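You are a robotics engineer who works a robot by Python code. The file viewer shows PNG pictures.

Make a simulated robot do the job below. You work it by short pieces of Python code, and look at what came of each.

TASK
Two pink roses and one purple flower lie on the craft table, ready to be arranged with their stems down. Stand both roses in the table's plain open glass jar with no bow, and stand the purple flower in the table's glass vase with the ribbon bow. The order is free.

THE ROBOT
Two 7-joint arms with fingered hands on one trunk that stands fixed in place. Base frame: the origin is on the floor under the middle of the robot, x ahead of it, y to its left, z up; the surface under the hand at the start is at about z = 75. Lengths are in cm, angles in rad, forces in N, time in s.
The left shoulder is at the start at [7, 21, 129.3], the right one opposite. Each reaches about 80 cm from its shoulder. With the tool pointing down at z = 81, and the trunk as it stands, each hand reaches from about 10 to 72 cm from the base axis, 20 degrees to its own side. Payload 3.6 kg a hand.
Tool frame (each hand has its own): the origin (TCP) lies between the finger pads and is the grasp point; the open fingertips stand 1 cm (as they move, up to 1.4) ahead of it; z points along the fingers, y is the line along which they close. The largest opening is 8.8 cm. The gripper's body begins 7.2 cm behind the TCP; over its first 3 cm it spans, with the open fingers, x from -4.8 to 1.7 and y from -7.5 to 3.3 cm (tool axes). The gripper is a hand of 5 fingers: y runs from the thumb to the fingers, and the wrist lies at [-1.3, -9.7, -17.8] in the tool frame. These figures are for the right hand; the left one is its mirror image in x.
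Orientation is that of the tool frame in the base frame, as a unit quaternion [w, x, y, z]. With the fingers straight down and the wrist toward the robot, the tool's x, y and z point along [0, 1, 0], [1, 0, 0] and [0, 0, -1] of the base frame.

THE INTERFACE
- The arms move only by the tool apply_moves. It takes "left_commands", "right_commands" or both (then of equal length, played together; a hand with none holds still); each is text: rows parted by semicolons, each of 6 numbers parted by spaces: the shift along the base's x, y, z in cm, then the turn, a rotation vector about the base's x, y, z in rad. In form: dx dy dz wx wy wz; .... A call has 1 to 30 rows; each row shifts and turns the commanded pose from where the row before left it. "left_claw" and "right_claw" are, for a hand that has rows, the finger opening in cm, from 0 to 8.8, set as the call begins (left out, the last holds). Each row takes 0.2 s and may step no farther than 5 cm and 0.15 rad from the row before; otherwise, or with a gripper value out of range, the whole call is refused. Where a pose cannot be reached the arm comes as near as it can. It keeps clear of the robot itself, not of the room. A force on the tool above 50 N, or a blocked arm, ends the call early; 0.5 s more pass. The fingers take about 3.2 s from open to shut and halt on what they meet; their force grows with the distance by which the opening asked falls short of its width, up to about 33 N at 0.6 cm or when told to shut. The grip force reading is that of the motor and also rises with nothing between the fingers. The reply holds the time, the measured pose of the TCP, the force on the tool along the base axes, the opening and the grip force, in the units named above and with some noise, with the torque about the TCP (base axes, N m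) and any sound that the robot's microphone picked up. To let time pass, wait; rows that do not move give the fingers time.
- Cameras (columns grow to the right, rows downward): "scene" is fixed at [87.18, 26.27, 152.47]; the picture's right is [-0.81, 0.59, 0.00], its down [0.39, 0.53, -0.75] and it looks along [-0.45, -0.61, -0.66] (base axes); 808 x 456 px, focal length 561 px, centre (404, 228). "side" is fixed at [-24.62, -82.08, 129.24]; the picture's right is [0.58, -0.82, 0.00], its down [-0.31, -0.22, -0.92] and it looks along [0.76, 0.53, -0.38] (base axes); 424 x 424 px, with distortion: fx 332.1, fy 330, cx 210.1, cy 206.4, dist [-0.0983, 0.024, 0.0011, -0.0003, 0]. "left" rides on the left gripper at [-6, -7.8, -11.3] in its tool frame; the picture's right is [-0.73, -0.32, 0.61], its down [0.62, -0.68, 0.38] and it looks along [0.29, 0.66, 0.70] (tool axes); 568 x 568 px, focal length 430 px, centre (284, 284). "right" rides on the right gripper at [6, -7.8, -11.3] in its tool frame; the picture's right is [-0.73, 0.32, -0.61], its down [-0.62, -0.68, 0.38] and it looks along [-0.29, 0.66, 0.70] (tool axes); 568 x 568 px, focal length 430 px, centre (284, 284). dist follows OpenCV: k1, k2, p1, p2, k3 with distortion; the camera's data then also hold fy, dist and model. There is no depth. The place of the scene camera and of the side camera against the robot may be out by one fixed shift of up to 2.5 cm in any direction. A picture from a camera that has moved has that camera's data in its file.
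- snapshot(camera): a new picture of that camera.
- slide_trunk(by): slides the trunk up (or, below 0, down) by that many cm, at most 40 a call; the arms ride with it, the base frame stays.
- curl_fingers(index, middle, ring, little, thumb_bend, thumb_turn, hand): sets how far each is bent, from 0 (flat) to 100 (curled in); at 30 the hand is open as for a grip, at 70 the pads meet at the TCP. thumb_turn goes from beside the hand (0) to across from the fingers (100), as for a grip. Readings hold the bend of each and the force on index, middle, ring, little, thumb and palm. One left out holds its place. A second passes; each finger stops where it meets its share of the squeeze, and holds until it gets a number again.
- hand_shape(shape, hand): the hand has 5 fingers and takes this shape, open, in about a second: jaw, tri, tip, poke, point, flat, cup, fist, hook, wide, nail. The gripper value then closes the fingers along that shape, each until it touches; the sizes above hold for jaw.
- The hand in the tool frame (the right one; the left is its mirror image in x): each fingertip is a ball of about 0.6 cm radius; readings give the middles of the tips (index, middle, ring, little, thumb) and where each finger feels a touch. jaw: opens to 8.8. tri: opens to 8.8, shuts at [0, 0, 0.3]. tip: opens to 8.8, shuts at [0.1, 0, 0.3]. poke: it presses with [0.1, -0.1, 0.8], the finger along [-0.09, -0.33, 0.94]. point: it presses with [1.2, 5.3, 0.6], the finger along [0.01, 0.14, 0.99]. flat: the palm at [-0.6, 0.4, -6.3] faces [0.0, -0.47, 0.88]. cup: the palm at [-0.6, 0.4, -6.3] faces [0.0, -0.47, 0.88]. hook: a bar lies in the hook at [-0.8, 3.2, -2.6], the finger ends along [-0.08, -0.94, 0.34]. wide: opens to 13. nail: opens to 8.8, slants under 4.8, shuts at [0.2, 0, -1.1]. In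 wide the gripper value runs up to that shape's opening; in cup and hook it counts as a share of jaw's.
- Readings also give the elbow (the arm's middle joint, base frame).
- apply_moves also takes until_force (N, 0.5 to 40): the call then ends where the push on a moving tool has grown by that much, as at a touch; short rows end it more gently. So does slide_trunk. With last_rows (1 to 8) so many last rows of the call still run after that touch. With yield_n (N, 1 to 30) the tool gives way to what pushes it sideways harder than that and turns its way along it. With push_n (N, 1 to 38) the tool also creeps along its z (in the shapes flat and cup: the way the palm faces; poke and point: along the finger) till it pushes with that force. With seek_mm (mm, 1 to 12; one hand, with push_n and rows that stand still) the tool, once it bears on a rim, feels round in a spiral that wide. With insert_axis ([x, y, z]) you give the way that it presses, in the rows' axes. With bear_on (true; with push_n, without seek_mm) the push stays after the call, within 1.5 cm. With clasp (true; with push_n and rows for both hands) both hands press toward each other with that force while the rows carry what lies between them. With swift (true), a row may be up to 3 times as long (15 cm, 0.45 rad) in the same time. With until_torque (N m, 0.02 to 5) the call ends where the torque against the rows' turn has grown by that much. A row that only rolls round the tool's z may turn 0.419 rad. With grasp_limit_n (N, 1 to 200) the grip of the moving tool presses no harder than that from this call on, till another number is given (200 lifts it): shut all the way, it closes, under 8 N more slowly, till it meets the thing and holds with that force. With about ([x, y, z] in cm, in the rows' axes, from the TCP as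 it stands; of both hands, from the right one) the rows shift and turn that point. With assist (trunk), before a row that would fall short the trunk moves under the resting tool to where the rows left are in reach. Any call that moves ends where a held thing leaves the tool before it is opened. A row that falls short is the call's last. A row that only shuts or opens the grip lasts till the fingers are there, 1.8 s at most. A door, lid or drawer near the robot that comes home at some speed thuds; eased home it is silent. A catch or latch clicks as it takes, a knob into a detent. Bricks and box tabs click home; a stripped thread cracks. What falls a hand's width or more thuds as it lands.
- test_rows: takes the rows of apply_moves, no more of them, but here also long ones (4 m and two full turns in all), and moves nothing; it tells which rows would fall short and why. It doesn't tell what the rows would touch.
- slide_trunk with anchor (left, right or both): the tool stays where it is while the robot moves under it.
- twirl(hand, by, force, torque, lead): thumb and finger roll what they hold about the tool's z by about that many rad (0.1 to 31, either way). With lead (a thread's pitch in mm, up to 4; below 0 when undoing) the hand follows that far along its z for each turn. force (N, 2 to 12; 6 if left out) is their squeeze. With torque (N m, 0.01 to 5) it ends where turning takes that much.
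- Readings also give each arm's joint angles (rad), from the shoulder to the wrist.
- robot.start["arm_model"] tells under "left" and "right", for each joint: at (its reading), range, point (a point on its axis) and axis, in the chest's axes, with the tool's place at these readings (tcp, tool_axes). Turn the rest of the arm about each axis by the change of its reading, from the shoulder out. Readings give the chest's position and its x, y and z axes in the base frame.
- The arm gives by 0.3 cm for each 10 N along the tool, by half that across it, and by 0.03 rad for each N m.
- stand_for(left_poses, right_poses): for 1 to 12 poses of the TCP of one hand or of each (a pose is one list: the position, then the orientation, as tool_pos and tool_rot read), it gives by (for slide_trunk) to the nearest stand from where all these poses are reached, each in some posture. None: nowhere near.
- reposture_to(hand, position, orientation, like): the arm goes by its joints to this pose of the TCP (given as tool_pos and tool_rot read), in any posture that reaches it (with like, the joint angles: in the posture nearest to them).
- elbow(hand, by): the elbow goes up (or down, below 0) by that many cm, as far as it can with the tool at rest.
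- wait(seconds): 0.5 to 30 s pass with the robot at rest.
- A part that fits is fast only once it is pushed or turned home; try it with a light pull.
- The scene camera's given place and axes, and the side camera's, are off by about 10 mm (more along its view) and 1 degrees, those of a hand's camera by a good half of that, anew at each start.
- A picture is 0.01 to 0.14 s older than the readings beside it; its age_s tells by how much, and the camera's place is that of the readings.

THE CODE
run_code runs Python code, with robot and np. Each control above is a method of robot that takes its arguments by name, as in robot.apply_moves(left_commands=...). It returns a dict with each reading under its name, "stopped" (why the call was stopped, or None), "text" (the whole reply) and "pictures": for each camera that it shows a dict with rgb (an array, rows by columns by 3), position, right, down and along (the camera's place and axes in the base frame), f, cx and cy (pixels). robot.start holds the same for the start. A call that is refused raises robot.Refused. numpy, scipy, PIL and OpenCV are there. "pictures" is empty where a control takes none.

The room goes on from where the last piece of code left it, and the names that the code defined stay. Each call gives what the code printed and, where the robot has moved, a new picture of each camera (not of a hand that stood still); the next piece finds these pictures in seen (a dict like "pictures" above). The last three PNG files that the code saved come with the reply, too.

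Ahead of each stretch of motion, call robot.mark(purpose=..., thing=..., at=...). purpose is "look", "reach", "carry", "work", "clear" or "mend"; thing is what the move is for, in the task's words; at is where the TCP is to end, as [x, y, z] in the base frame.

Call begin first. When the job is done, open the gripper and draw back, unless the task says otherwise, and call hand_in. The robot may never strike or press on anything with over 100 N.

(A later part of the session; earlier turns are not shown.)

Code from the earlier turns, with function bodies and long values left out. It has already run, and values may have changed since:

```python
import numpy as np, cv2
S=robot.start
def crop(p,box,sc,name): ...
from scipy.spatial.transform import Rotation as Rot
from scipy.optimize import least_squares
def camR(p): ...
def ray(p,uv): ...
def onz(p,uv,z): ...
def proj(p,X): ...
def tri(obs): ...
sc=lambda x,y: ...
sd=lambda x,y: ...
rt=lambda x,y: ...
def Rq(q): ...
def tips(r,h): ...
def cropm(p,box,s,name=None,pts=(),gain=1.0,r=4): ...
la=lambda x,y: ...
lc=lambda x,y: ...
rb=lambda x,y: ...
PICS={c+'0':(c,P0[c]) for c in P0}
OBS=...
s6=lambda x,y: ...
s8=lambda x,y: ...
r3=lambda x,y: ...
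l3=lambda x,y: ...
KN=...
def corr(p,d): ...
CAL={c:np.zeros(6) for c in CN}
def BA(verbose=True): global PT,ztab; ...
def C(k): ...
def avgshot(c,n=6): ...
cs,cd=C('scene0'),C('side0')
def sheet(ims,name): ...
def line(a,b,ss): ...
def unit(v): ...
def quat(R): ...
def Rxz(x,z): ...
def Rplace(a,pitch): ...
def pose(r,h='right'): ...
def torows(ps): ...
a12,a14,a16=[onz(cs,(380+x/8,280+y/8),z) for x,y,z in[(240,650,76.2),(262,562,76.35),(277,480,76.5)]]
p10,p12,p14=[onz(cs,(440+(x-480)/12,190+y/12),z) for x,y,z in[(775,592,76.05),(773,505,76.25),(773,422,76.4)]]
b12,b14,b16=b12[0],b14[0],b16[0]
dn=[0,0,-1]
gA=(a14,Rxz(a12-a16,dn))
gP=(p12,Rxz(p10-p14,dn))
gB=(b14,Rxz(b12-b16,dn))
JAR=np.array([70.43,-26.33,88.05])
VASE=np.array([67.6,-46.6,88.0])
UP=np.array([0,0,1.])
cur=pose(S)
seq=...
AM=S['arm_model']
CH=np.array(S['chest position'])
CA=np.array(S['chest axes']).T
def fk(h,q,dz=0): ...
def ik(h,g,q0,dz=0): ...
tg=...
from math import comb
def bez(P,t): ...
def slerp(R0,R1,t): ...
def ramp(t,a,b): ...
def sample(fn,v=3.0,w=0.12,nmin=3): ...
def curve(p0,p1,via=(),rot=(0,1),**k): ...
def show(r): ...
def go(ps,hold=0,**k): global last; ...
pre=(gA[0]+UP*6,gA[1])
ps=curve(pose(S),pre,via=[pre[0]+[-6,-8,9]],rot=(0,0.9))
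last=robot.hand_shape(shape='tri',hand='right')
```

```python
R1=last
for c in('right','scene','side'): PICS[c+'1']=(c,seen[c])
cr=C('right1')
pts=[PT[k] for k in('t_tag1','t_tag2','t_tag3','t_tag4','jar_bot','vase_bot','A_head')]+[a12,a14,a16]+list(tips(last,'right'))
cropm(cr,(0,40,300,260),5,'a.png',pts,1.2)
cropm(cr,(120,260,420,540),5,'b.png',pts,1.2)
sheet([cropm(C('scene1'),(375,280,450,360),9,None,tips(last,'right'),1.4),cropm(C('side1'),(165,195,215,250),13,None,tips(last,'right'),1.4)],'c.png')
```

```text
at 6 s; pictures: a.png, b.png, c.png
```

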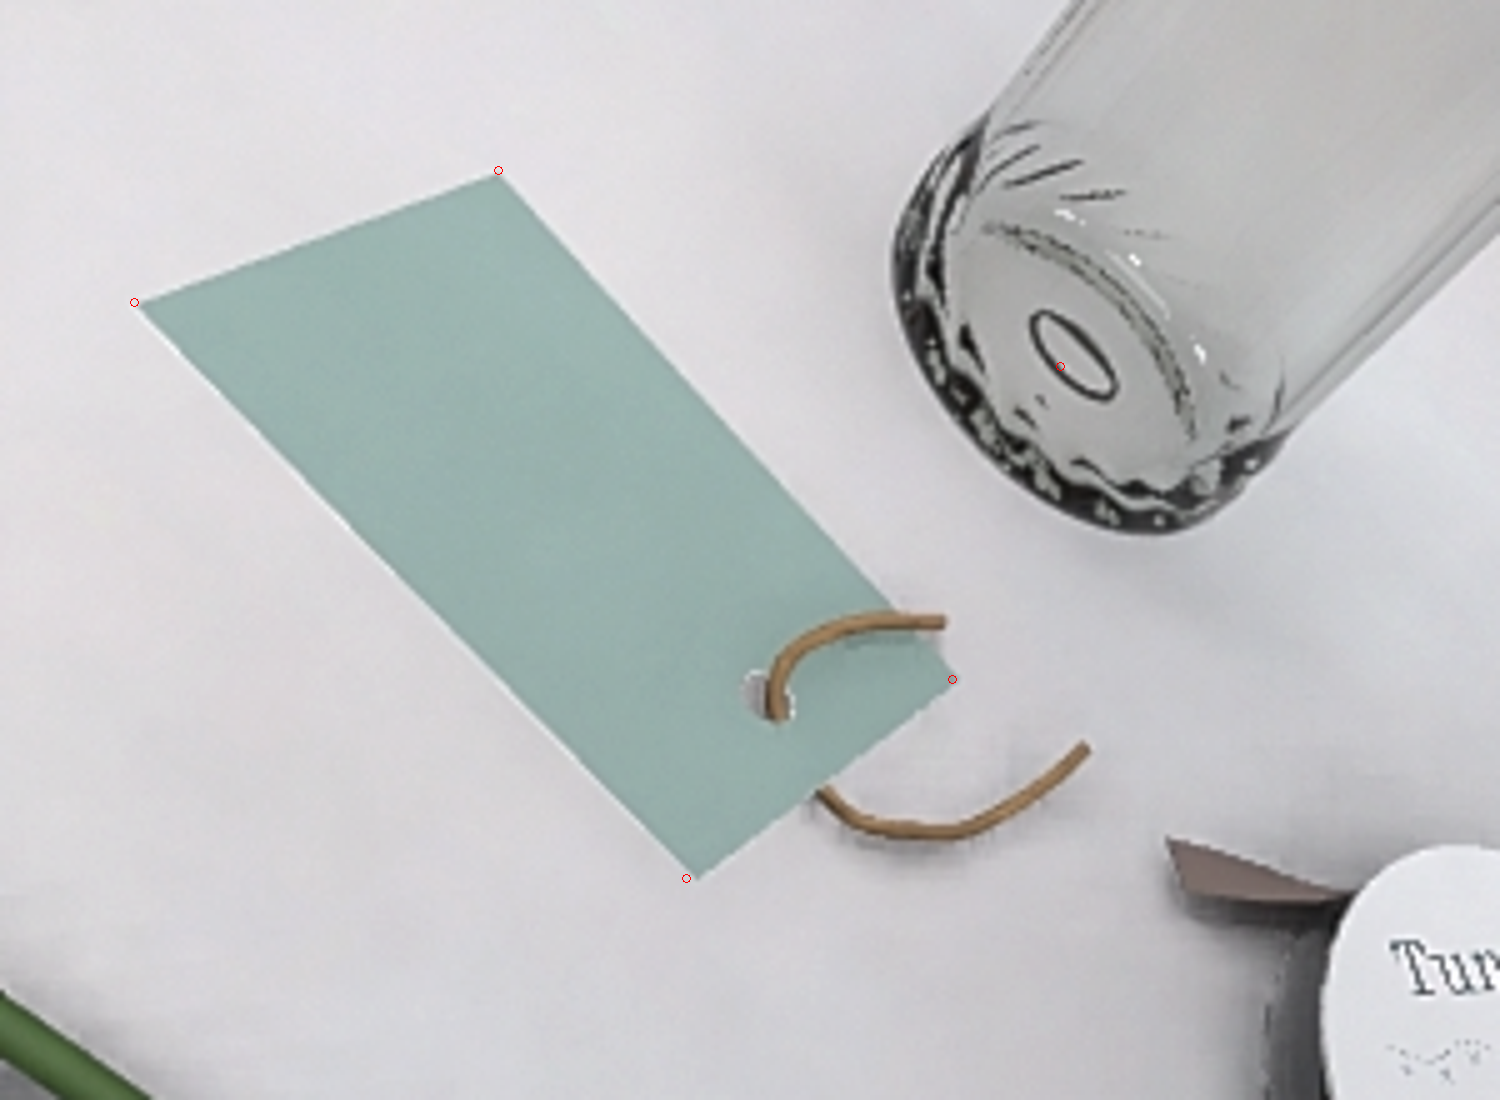

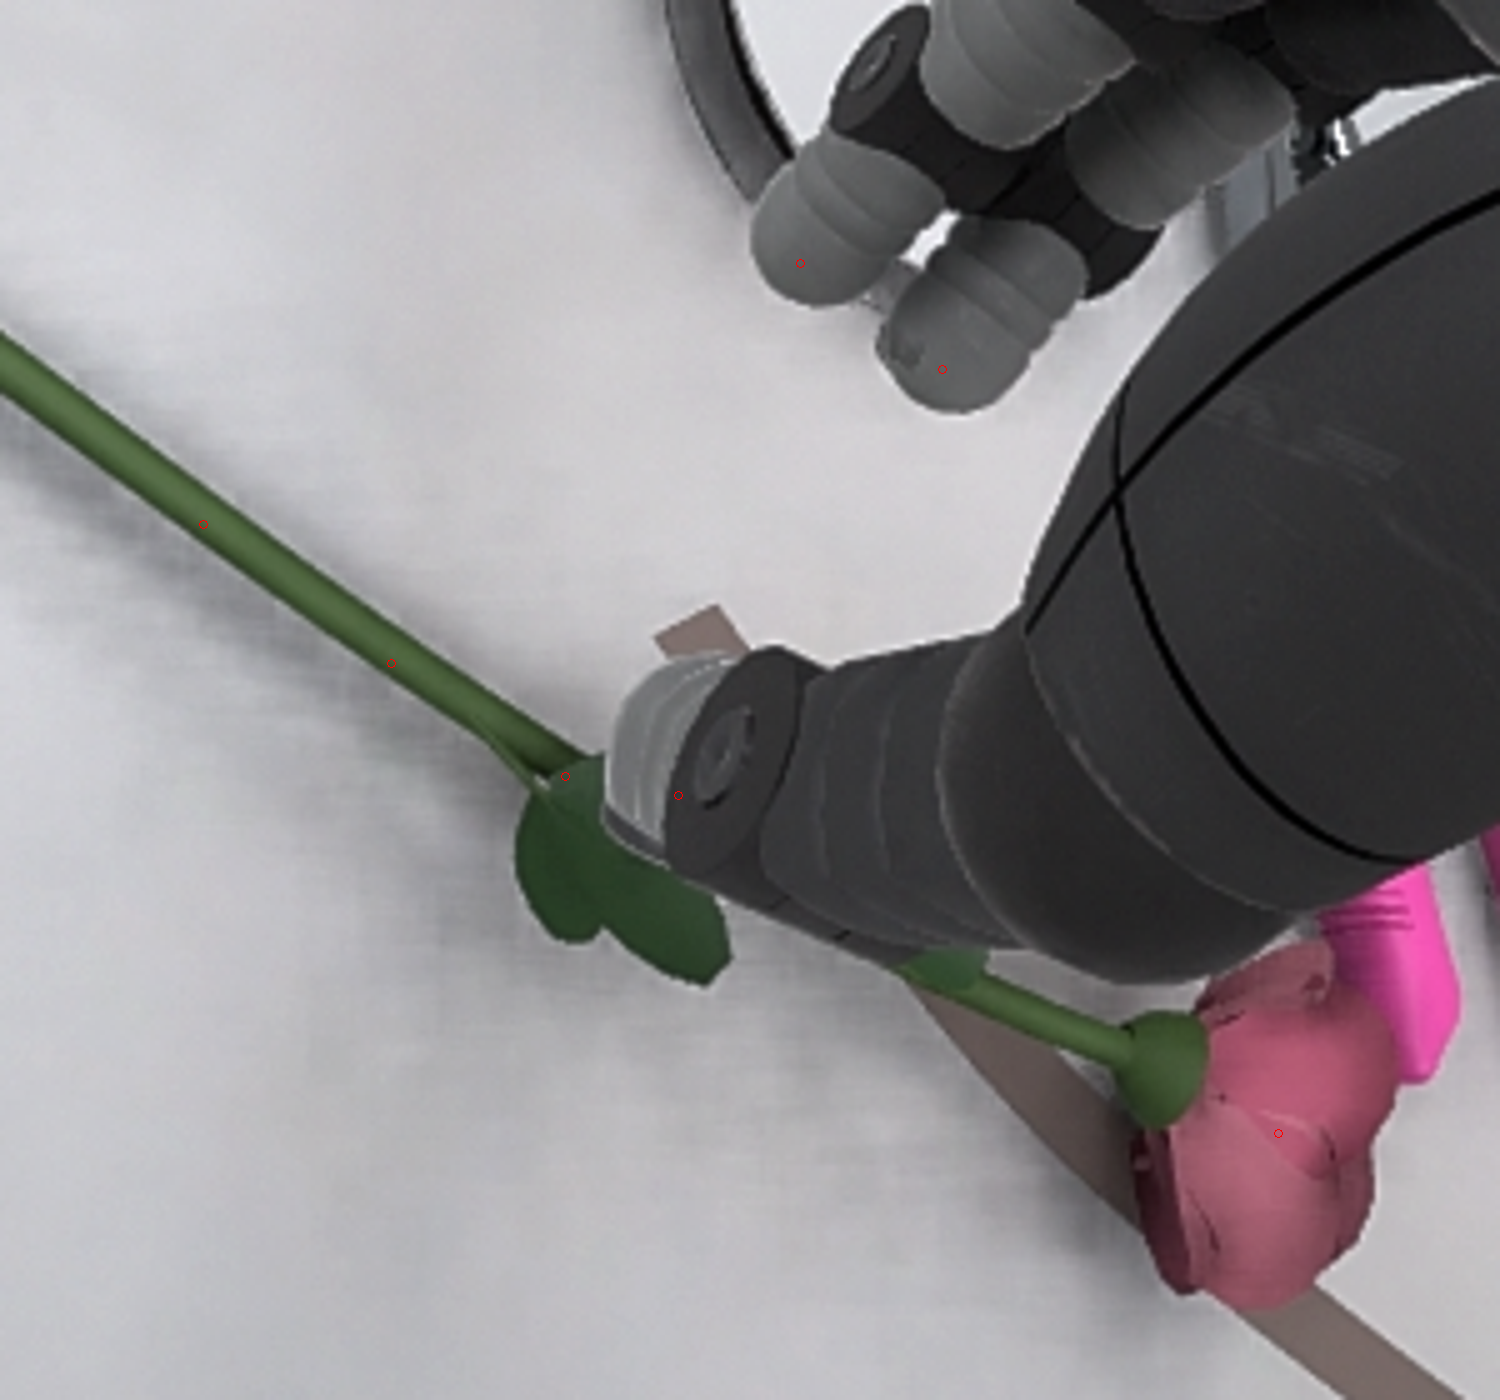

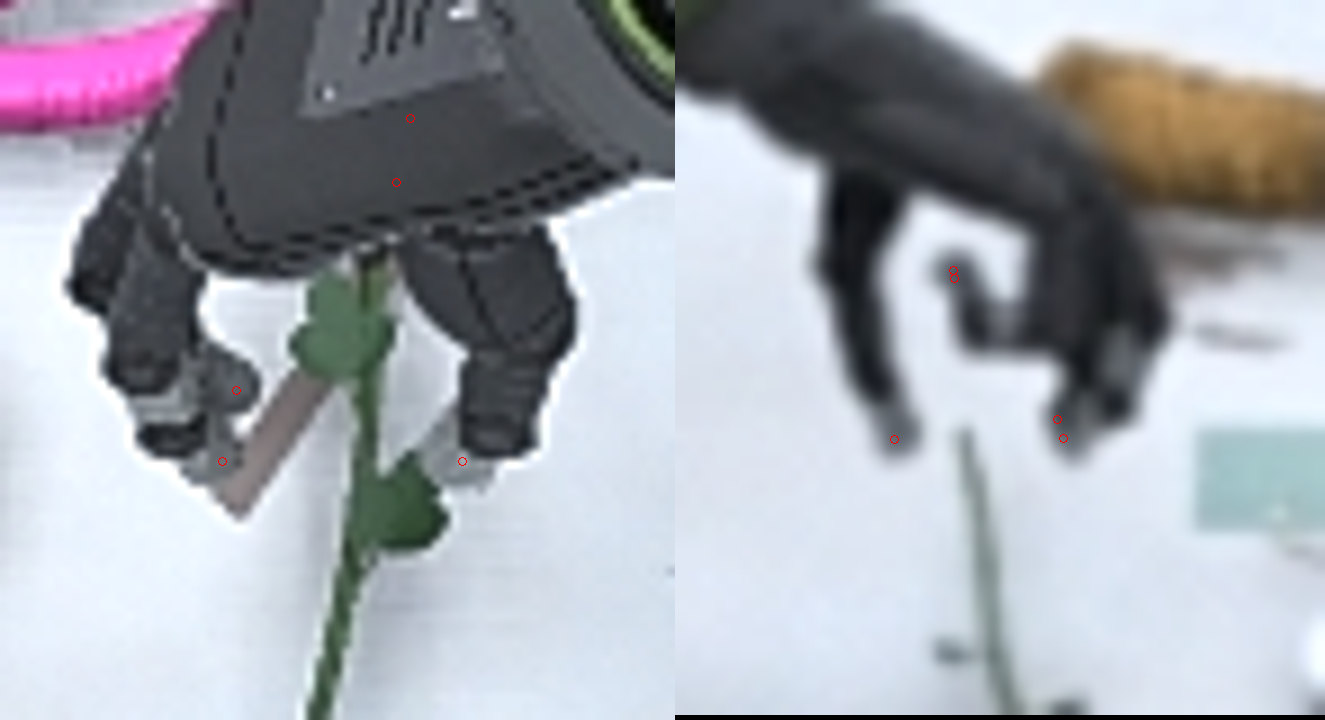

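```python
gA=(np.array([*(a14+0.08*(a12-a14))[:2],76.55]),gA[1])
robot.mark(purpose='reach',thing='pink rose',at=[float(v) for v in gA[0]])
go(curve(pose(last),gA,v=1.6),hold=1)
last=robot.apply_moves(right_commands='0 0 0 0 0 0; 0 0 0 0 0 0; 0 0 0 0 0 0',right_claw=0,grasp_limit_n=8); show(last)
```

```text
stopped: None
clock: 7.2
left_tool_pos: [53.43, -10.74, 117.59]
right_tool_pos: [53.25, -19.2, 76.55]
right_tool_rot: [0.012, 0.933, 0.359, -0.032]
right_wrist_force: [-0.1, -0.7, 0.1]
right_moment: [0.03, 0.01, 0.01]
right_grip_width: 2.82
right_finger_force: 0.0
right_shape: tri
right_bend: [56.0, 56.0, 95.0, 96.0, 57.0, 100.0]
right_finger forces: [0.0, 0.0, 0.0, 0.1, 0.0, 0.0]
right_fingertips: [[0.77, 2.05, 0.35], [-0.7, 2.08, 0.29], [-2.08, -0.57, -4.68], [-3.07, -0.64, -5.22], [0.01, -2.13, 0.33]]
right_joint angles: [1.115, 0.326, -2.072, 1.152, 0.707, -1.187, 2.199]
right_elbow: [33.18, -28.39, 114.82]
right joints allow a turn about the tool's z of: [0.698, -2.443]
trunk travel left (down, up): [-82.9, 11.1]
chest position: [0.37, 0.03, 129.31]
stopped: None
clock: 9.7
left_tool_pos: [53.43, -10.74, 117.59]
right_tool_pos: [53.26, -19.22, 76.55]
right_tool_rot: [0.012, 0.932, 0.359, -0.033]
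right_wrist_force: [-0.4, -0.2, 0.5]
right_mean force: [0.01, -0.01, 0.41]
right_moment: [0.01, 0.02, -0.05]
right_grip_width: 0.02
right_finger_force: 7.9
right_shape: tri
right_bend: [71.0, 71.0, 100.0, 100.0, 71.0, 100.0]
right_finger forces: [0.0, 0.0, 0.0, 0.1, 0.0, 0.0]
right_fingertips: [[0.75, 0.2, 0.33], [-0.84, 0.32, 0.21], [-2.02, -0.49, -5.34], [-3.07, -0.54, -5.8], [-0.05, -0.16, 0.12]]
right_joint angles: [1.115, 0.326, -2.072, 1.152, 0.707, -1.189, 2.199]
right_elbow: [33.18, -28.39, 114.82]
right joints allow a turn about the tool's z of: [0.698, -2.443]
trunk travel left (down, up): [-82.9, 11.1]
chest position: [0.37, 0.03, 129.31]
at 10 s; pictures: scene, right, side
```

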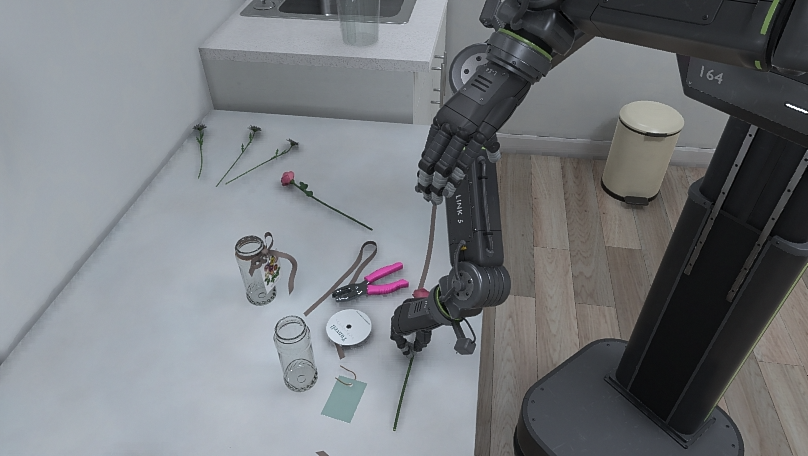

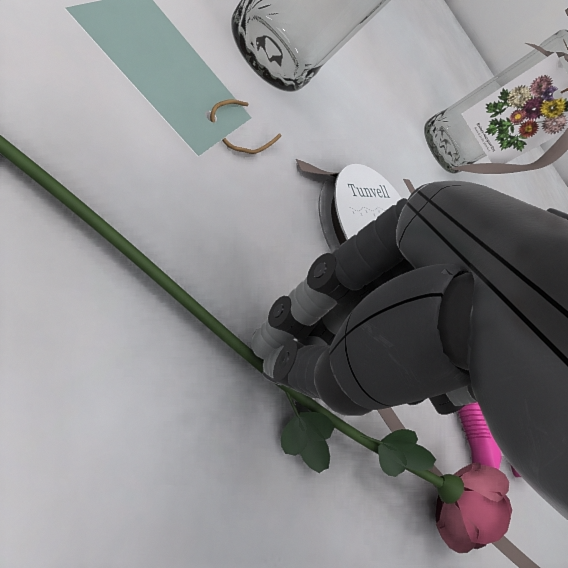

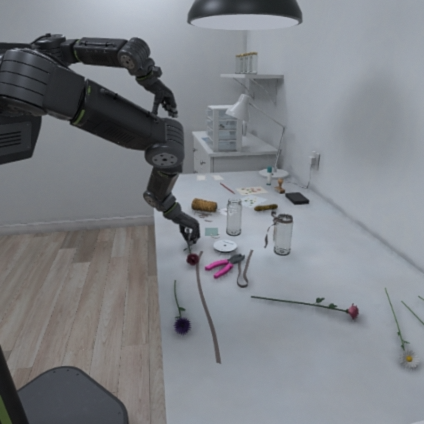

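```python
for c in('right','scene','side'): PICS[c+'2']=(c,seen[c])
cr=C('right2')
pts=[PT[k] for k in('t_tag1','t_tag2','t_tag3','t_tag4','jar_bot','vase_bot','A_head','A_end')]+[a12,a14,a16]+list(tips(last,'right'))
cropm(cr,(0,0,300,260),4,'a.png',pts,1.2)
cropm(cr,(170,260,520,568),4,'b.png',pts,1.4)
sheet([cropm(C('scene2'),(375,280,450,440),7,None,pts,1.4),cropm(C('side2'),(165,205,215,275),14,None,pts,1.4)],'c.png')
```

```text
at 10 s; pictures: a.png, b.png, c.png
```

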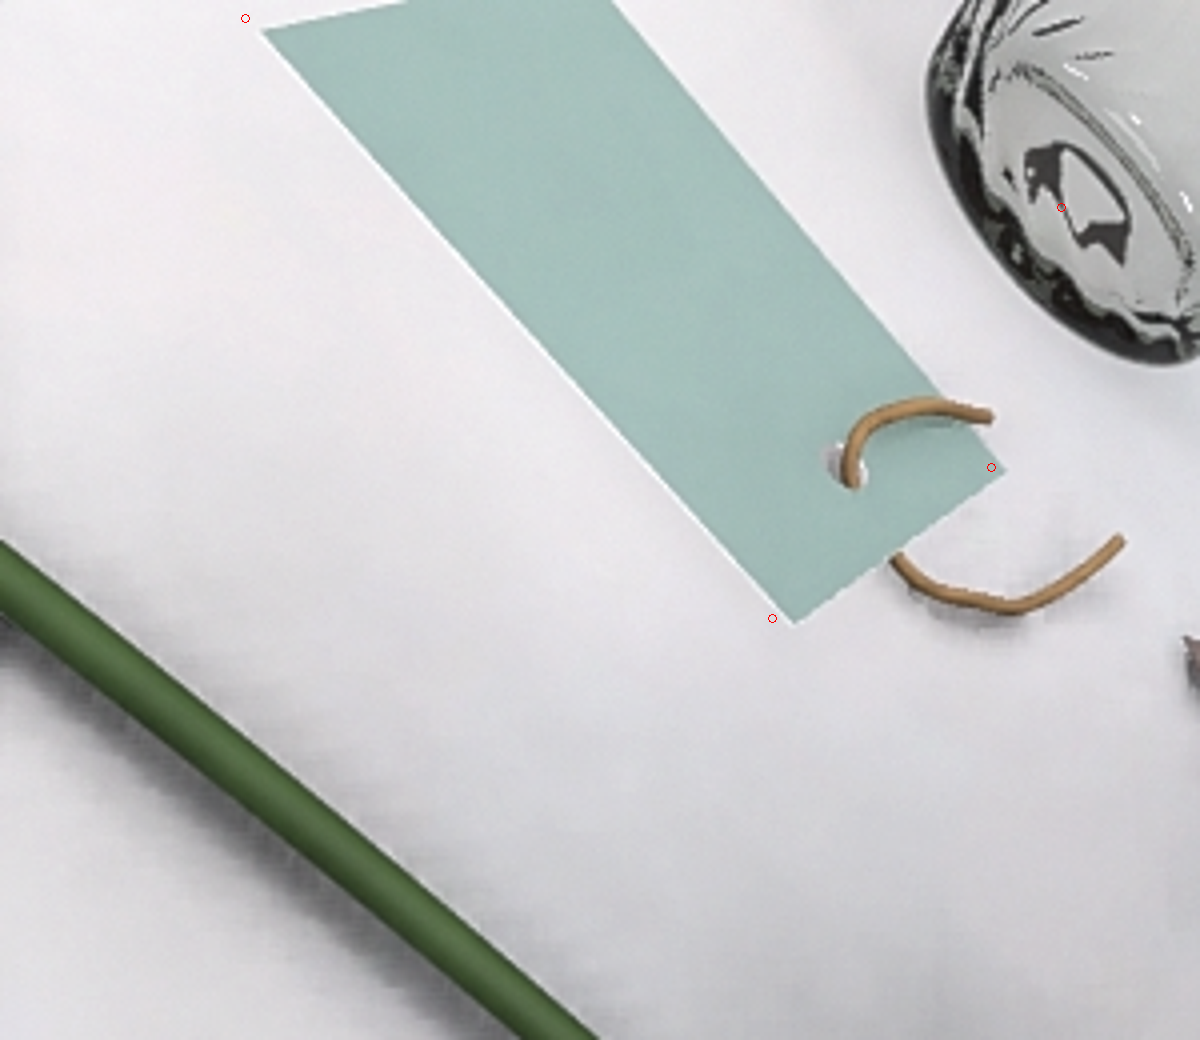

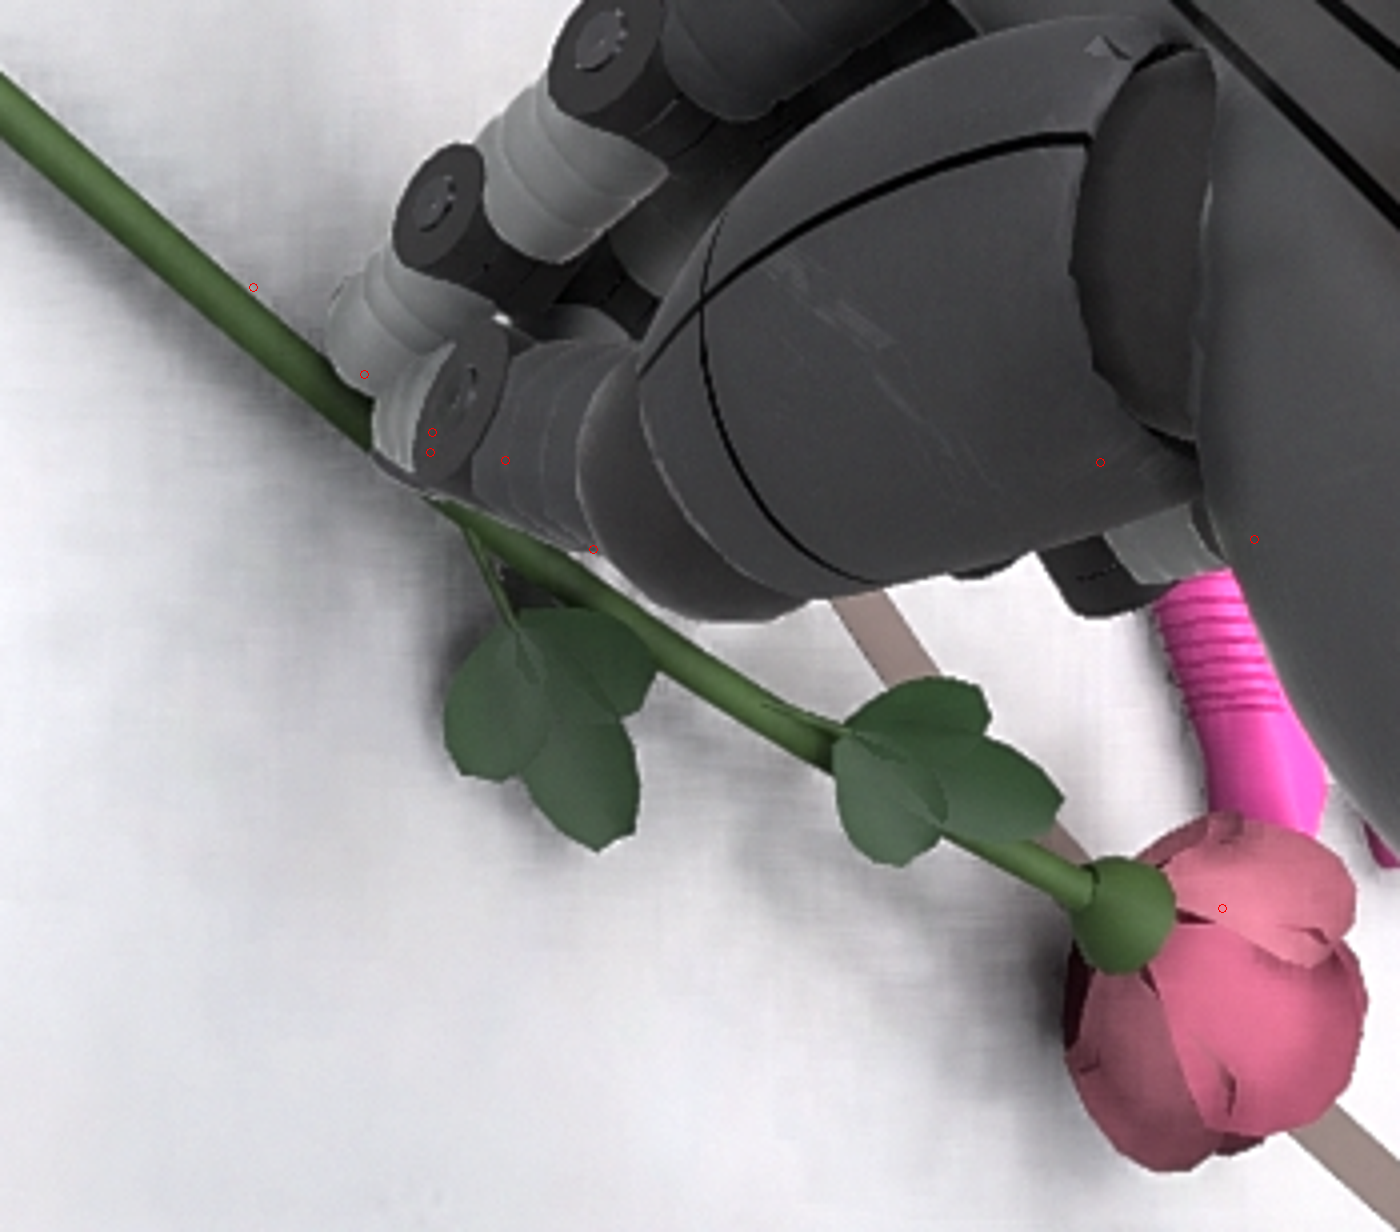

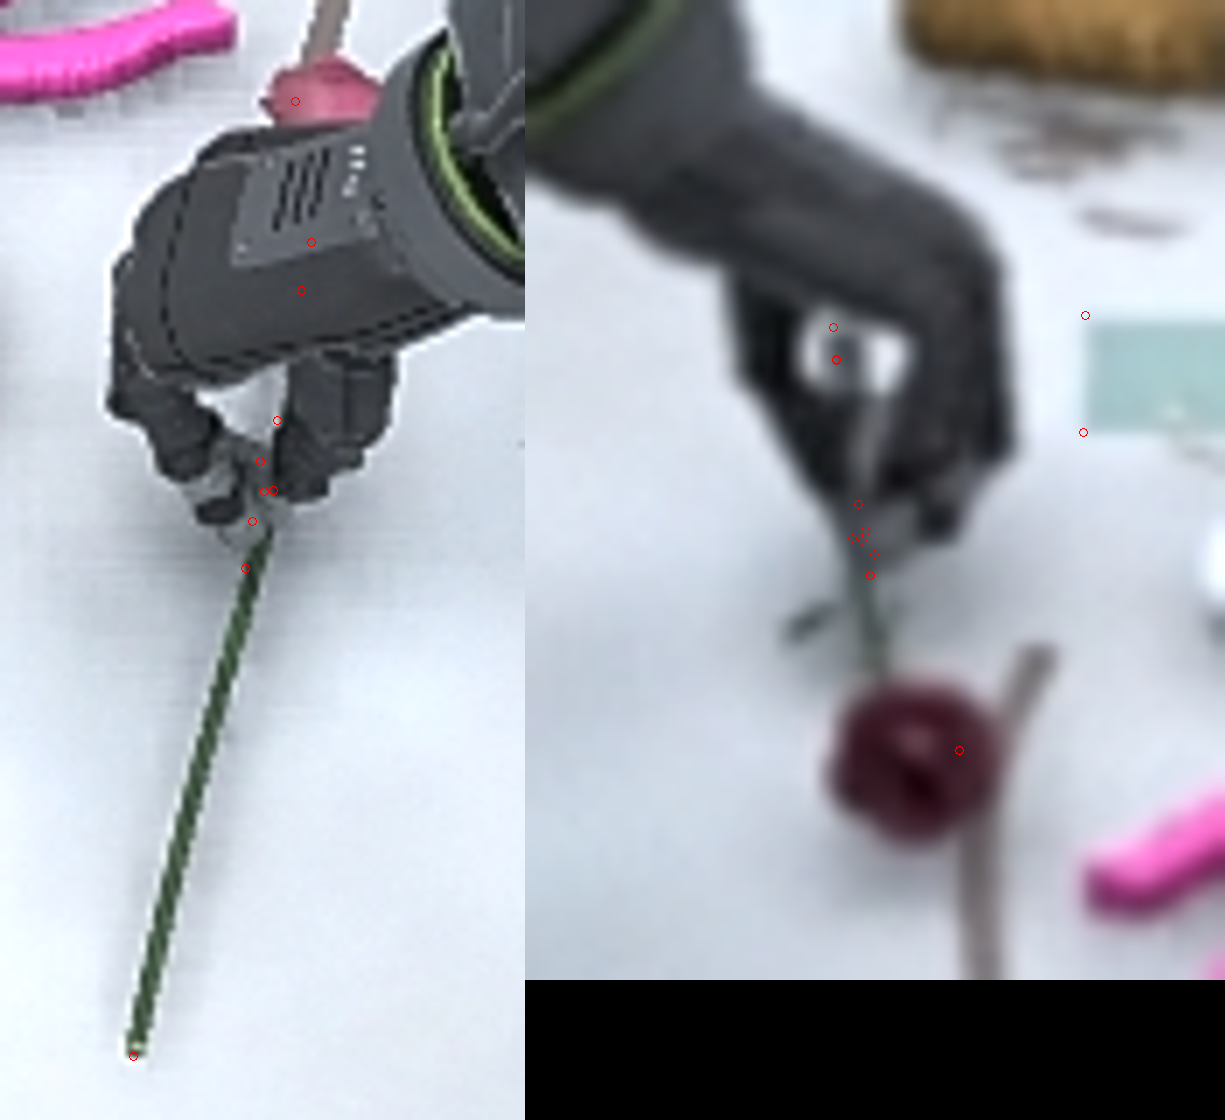

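```python
R2=last
a5=lambda x,y:(x/5,40+y/5); a4=lambda x,y:(x/4,y/4)
OBS['t_tag1']['right1']=a5(500,172);OBS['t_tag2']['right1']=a5(139,304);OBS['t_tag3']['right1']=a5(696,881);OBS['t_tag4']['right1']=a5(958,679);OBS['jar_bot']['right1']=a5(1074,356)
OBS['t_tag2']['right2']=a4(263,30);OBS['t_tag3']['right2']=a4(794,624);OBS['t_tag4']['right2']=a4(1006,470)
OBS['cord1']=dict(right1=a5(1088,745),right2=a4(1122,538),right0=rb(340,664),left0=la(1389,841),scene0=sc(681,1063))
OBS['cord2']=dict(right1=a5(945,622),right2=a4(993,417),right0=rb(333,606),left0=la(1282,826),scene0=sc(661,1111))
T1=tips(R1,'right'); s9=lambda x,y:(375+x/9,280+y/9); s13=lambda x,y:(165+(x-675)/13,195+y/13)
KN+=[('scene1',T1[0],s9(217,457),1),('scene1',T1[1],s9(232,386),1),('scene1',T1[4],s9(458,460),1),('side1',T1[4],s13(896,436),1),('side1',T1[1],s13(1072,441),1)]
BA()
```

```text
scene [-0.52 -0.65 -0.31] [-0.26 -0.31  0.45]
side [ 0.19 -1.34  1.08] [0.13 0.3  0.04]
left [ 0.64 -0.06 -0.46] [-0.28  0.34 -0.29]
right [-0.22  0.08 -0.51] [ 0.06 -0.11  0.05]
ztab 75.1497235874562 [0.3, 0.5, 0.5, 0.6, 0.9, 0.1, 0.8, 0.3, 0.3, 0.2, 0.1, 0.3, 0.2, 2.4, 1.5, 1.2, 4.2, 0.7, 1.3, 0.9, 3.6, 1.0, 1.0, 0.8, 0.2, 0.8]
A_end [ 63.81 -10.05  75.17] {'scene0': 0.2, 'side0': 0.4, 'left0': 0.1}
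B_end [ 41.2  -49.62  75.29] {'scene0': 0.8, 'side0': 0.2, 'right0': 0.4}
spool [ 59.14 -29.95  76.34] {'scene0': 0.1, 'side0': 0.1, 'right0': 0.0}
jar_top [ 70.42 -26.37  88.08] {'scene0': 0.2, 'right0': 0.5, 'left0': 0.5}
jar_bot [ 70.53 -26.38  75.28] {'scene0': 0.6, 'right0': 0.4, 'left0': 1.4, 'right1': 0.7}
vase_top [ 67.63 -46.6   88.05] {'scene0': 0.3, 'side0': 0.1, 'right0': 0.3}
vase_bot [ 67.7  -46.68  75.15] {'scene0': 0.3, 'right0': 0.2}
t_rib_end [ 63.55 -37.83  75.16] {'scene0': 0.2, 'side0': 0.5, 'right0': 0.4}
t_tag1 [ 71.18 -19.03  75.09] {'scene0': 0.2, 'side0': 0.2, 'right0': 0.4, 'left0': 0.5, 'right1': 0.5}
t_tag2 [ 68.37 -15.12  75.09] {'scene0': 0.1, 'side0': 0.2, 'right0': 0.1, 'left0': 0.3, 'right1': 1.6, 'right2': 1.0}
t_tag3 [ 62.58 -19.2   75.25] {'scene0': 0.1, 'side0': 0.1, 'right0': 0.4, 'left0': 0.3, 'right1': 0.9, 'right2': 1.4}
t_tag4 [ 65.38 -23.16  75.24] {'scene0': 0.3, 'right0': 0.3, 'left0': 0.1, 'right1': 0.8, 'right2': 1.0}
t_scrap1 [ 74.84 -14.22  75.12] {'right0': 0.2, 'left0': 0.1, 'scene0': 0.3}
t_scrap2 [ 73.91 -10.7   75.14] {'right0': 0.3, 'left0': 0.2}
t_card1 [ 95.42 -19.63  75.15] {'right0': 0.2, 'left0': 0.1}
t_card2 [109.03 -21.5   75.17] {'right0': 0.6, 'left0': 0.4, 'side0': 0.7}
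t_paper [ 82.38 -16.61  75.14] {'right0': 0.3, 'left0': 0.3}
t_flow1 [103.44 -17.6   75.15] {'right0': 0.2, 'left0': 0.2}
t_cream1 [117.87 -17.57  75.16] {'left0': 0.1, 'side0': 0.5}
pencil [115.36   9.01  75.58] {'left0': 0.1, 'side0': 0.3}
glue [128.45 -12.32  84.82] {'left0': 0.1, 'side0': 0.1}
stamp [121.79 -21.66  80.78] {'left0': 0.0, 'side0': 0.1}
P_end [ 35.56 -28.19  75.14] {'scene0': 0.1, 'side0': 0.2}
P_head [ 20.84 -43.03  77.08] {'scene0': 0.1, 'side0': 0.1}
A_head [ 45.68 -28.06  77.25] {'scene0': 0.0, 'side0': 0.1}
B_head [ 47.72 -74.1   77.08] {'scene0': 0.6, 'side0': 0.6}
B_neck [ 47.32 -72.56  76.79] {'scene0': 0.1, 'side0': 0.1}
D1_end [ 60.39 -79.09  78.34] {'scene0': 0.1, 'side0': 0.1}
D2_end [ 61.45 -83.62  75.28] {'scene0': 0.1, 'side0': 0.1}
D3_end [ 63.94 -87.21  76.71] {'scene0': 0.1, 'side0': 0.1}
D1_head [ 39.43 -87.48  76.78] {'scene0': 0.4, 'side0': 0.5, 'right0': 0.3}
cord1 [ 64.4  -24.43  75.67] {'right1': 0.8, 'right2': 0.5, 'right0': 0.4, 'left0': 0.3, 'scene0': 0.4}
cord2 [ 66.07 -23.11  75.34] {'right1': 0.8, 'right2': 1.0, 'right0': 0.2, 'left0': 0.4, 'scene0': 0.3}
at 10 s; pictures: none, as the robot has not moved
```

```python
def rayplane(p,uv,q,l0,l1):
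    o,d=ray(p,uv);o2,d0=ray(q,l0);_,d1=ray(q,l1);n=np.cross(d0,d1);return o+d*((o2-o)@n)/(d@n)
cs,cd=C('scene0'),C('side0')
b5=lambda x,y:(120+x/5,260+y/5); b4=lambda x,y:(170+x/4,260+y/4)
p,R=pose(last)
for x,y in[(217,735),(240,650),(262,562)]:
    X=rayplane(cs,(380+x/8,280+y/8),C('right1'),b5(0,363),b5(430,680));print('before',X,R.T@(X-p))
for x,y in[(190,820),(225,690),(247,605),(262,548)]:
    X=rayplane(C('scene2'),(375+x/7,280+y/7),C('right2'),a4(100,660),b4(340,392));print('now',X,R.T@(X-p))
print(tri([(C('right2'),b4(1250,990)),(C('side2'),(165+(914-525)/14,205+762/14))]))
print(tips(last,'right'))
```

```text
before [ 56.42 -16.7   76.01] [4.06 0.26 0.25]
before [ 54.94 -17.91  76.28] [2.14 0.15 0.12]
before [ 53.35 -19.27  76.46] [0.04 0.1  0.09]
now [ 59.67 -13.64  75.68] [8.53 0.17 0.27]
now [ 57.13 -15.75  75.91] [5.23 0.02 0.28]
now [ 55.4  -17.22  76.02] [ 2.95 -0.05  0.32]
now [ 54.2  -18.23  76.11] [ 1.39 -0.1   0.35]
(array([ 44.81, -27.65,  77.33]), [0.16, 0.16])
[[ 53.93 -18.88  76.17]
 [ 52.84 -20.03  76.4 ]
 [ 51.72 -19.96  82.02]
 [ 50.93 -20.61  82.55]
 [ 53.11 -19.14  76.43]]
at 10 s; pictures: none, as the robot has not moved
```

```python
print([k for k in last.keys()])
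pa=corr(avgshot('right',6),CAL['right'])
cropm(pa,(225,305,335,415),10,'a.png',[],1.9)
ps_=corr(avgshot('scene',6),CAL['scene'])
cropm(ps_,(388,320,438,370),20,'b.png',[],1.9)
```

```text
['stopped', 'text', 'clock', 'left_tool_pos', 'left_tool_rot', 'left_wrist_force', 'left_mean force', 'left_moment', 'left_grip_width', 'left_finger_force', 'left_shape', 'left_bend', 'left_finger forces', 'left_fingertips', 'left_joint angles', 'left_elbow', 'right_tool_pos', 'right_tool_rot', 'right_wrist_force', 'right_mean force', 'right_moment', 'right_grip_width', 'right_finger_force', 'right_shape', 'right_bend', 'right_finger forces', 'right_fingertips', 'right_joint angles', 'right_elbow', "right joints allow a turn about the tool's z of", 'trunk travel left (down, up)', 'chest position', 'chest axes', 'pictures']
at 10 s; pictures: a.png, b.png
```

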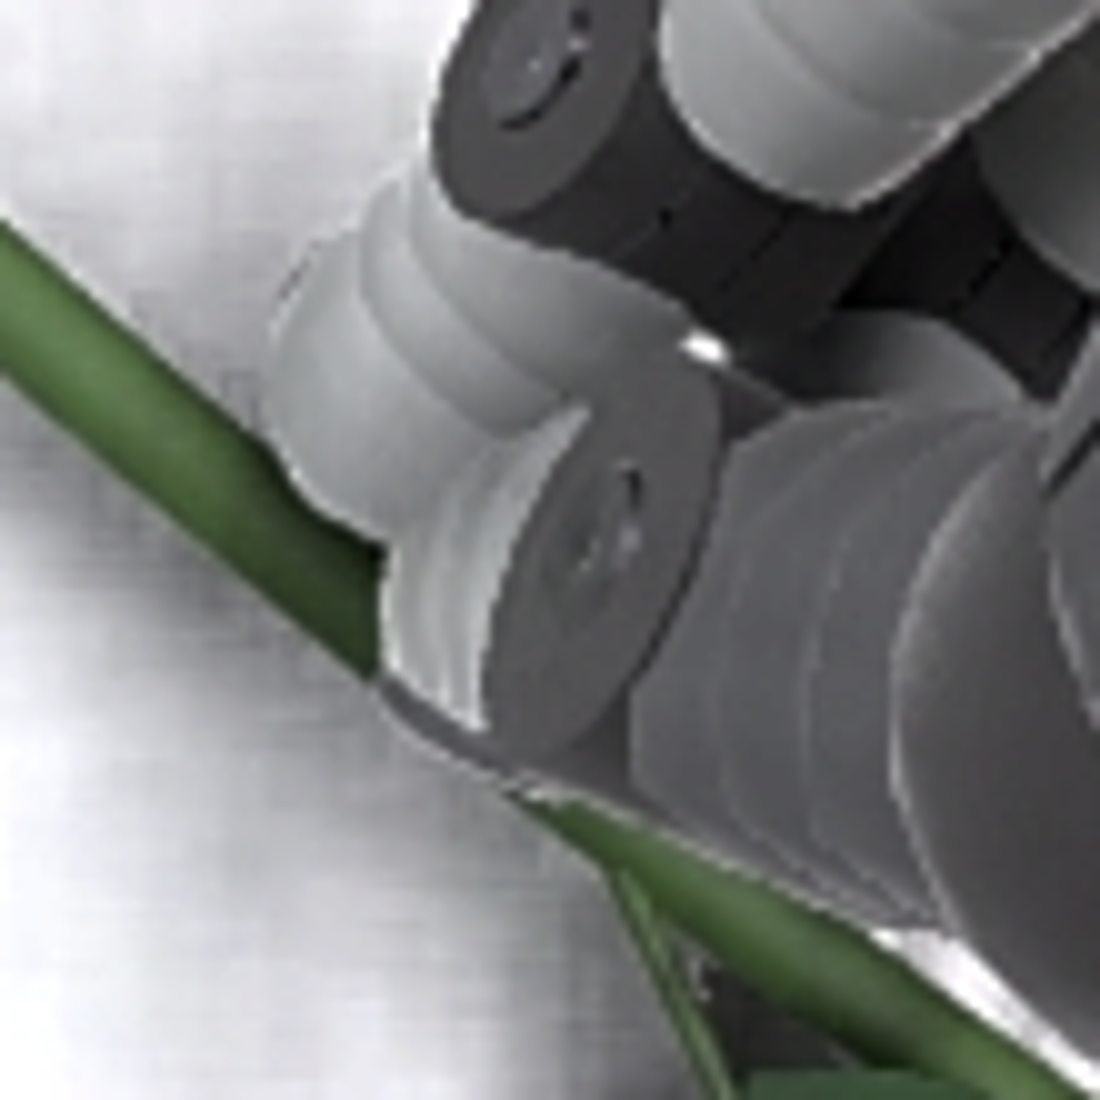

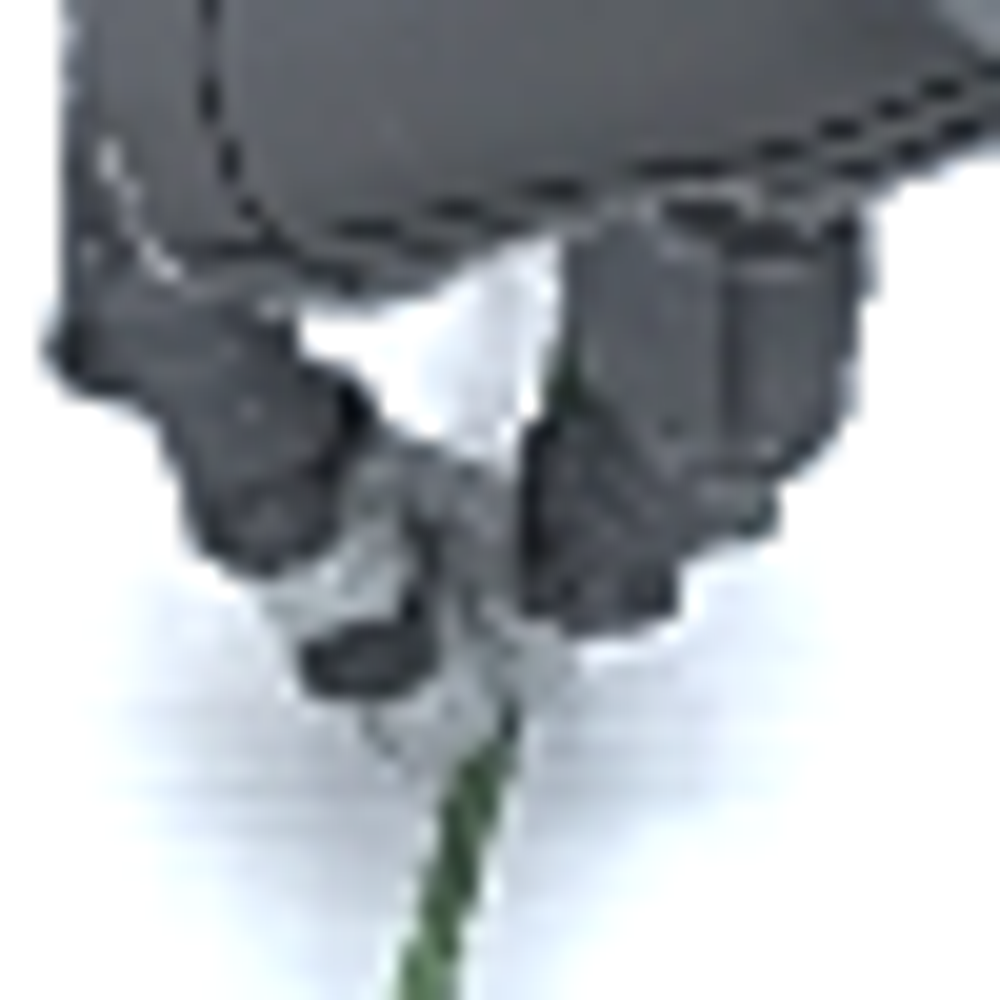

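```python
robot.mark(purpose='mend',thing='pink rose',at=[53.26,-19.22,75.9])
last=robot.apply_moves(right_commands='; '.join(['0 0 0 0 0 0']*3+['0 0 -0.12 0 0 0']*8),right_claw=2.2,until_force=1.5); show(last)
```

```text
stopped: stopped in row 10 (right hand): the force on the tool changed by as much as was asked; the commanded pose now lies on the row's line, as far along as the tool got
clock: 12.8
left_tool_pos: [53.43, -10.75, 117.58]
right_tool_pos: [53.39, -19.14, 76.07]
right_tool_rot: [0.012, 0.933, 0.359, -0.032]
right_wrist_force: [0.2, -1.0, -0.3]
right_moment: [-0.02, -0.02, -0.01]
right_grip_width: 2.26
right_finger_force: 0.0
right_shape: tri
right_bend: [60.0, 61.0, 95.0, 96.0, 59.0, 100.0]
right_finger forces: [0.6, 0.1, 0.0, 0.0, 0.0, 0.1]
right_fingertips: [[0.72, 1.68, 0.31], [-0.62, 1.6, 0.24], [-2.11, -0.64, -4.68], [-3.02, -0.72, -5.17], [-0.02, -1.8, 0.23]]
right_touch: [[1.11, 1.7, 0.98], -, -, -, -]
right_joint angles: [1.1, 0.316, -2.068, 1.126, 0.702, -1.178, 2.196]
right_elbow: [32.95, -28.03, 114.55]
right joints allow a turn about the tool's z of: [0.698, -2.269]
trunk travel left (down, up): [-82.8, 11.2]
chest position: [0.36, 0.03, 129.31]
stopped in row 10 (right hand): the force on the tool changed by as much as was asked; the commanded pose now lies on the row's line, as far along as the tool got
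at 13 s; pictures: scene, right, side
```

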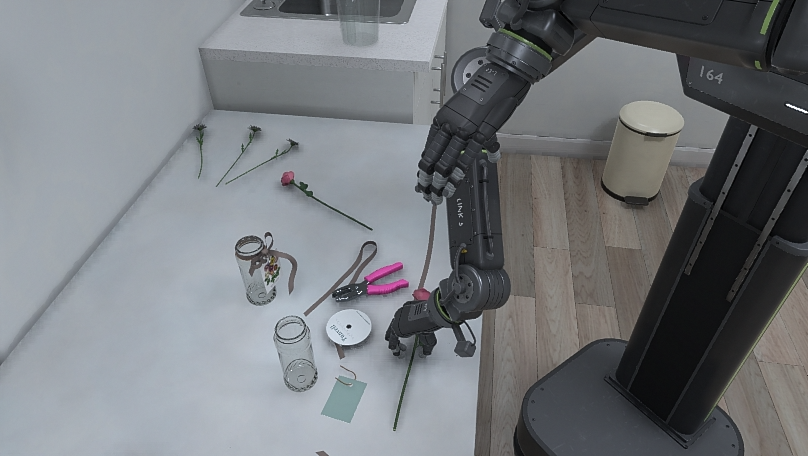

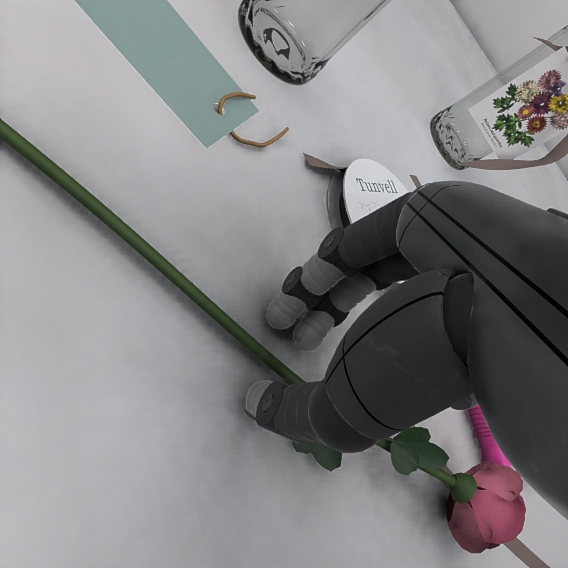

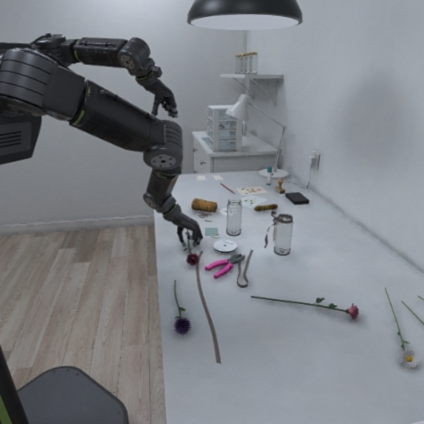

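```python
for c in('right','scene','side'): PICS[c+'3']=(c,seen[c])
from scipy.ndimage import map_coordinates
def center(p,uv,dirn,half):
    # subpixel middle of the dark stem across the direction dirn
    g=p['rgb'].astype(float)[...,[0,2]].mean(2); d=unit(dirn); n=np.array([-d[1],d[0]]); s=np.arange(-half,half+.01,.1)
    v=np.mean([map_coordinates(g,[uv[1]+n[1]*s+k*d[1]-.5,uv[0]+n[0]*s+k*d[0]-.5],order=1) for k in np.arange(-2,2.1,.5)],0)
    bg=min(v[0],v[-1]); th=(bg+v.min())/2+0.1*(bg-v.min()); m=s[v<th]
    return np.array(uv)+n*(m.min()+m.max())/2, m.max()-m.min()
p,R=pose(last); cr=C('right3'); c3=C('scene3')
l0,w0=center(cr,(160,264),(1,0.88),16); l1,w1=center(cr,(270,360),(1,0.85),16); print(l0,w0,l1,w1)
for uv in[(407.1,397),(412.1,378.6),(410.3,366.4),(412.4,358.3),(414,351)]:
    try:
        u,w=center(c3,uv,(0.25,-1),5); X=rayplane(c3,u,cr,l0,l1); print(u,w,X,R.T@(X-p))
    except Exception as e: print(e)
pts=list(tips(last,'right'))+[p,p+R@[1.11,1.7,0.98]]
cropm(cr,(215,275,365,445),7,'a.png',pts,1.7)
cropm(c3,(380,320,445,385),16,'b.png',pts,1.5)
```

```text
[160.23 263.74] 13.89999999999995 [268.19 362.13] 16.79999999999994
zero-size array to reduction operation minimum which has no identity
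zero-size array to reduction operation minimum which has no identity
[410.01 366.33] 2.79999999999999 [ 55.27 -17.47  75.65] [2.53 0.02 0.25]
[412.21 358.25] 2.3999999999999915 [ 54.01 -18.54  75.62] [ 0.9  -0.03  0.39]
[413.9  350.98] 2.3999999999999915 [ 52.86 -19.6   75.51] [-0.66 -0.02  0.61]
at 13 s; pictures: a.png, b.png
```

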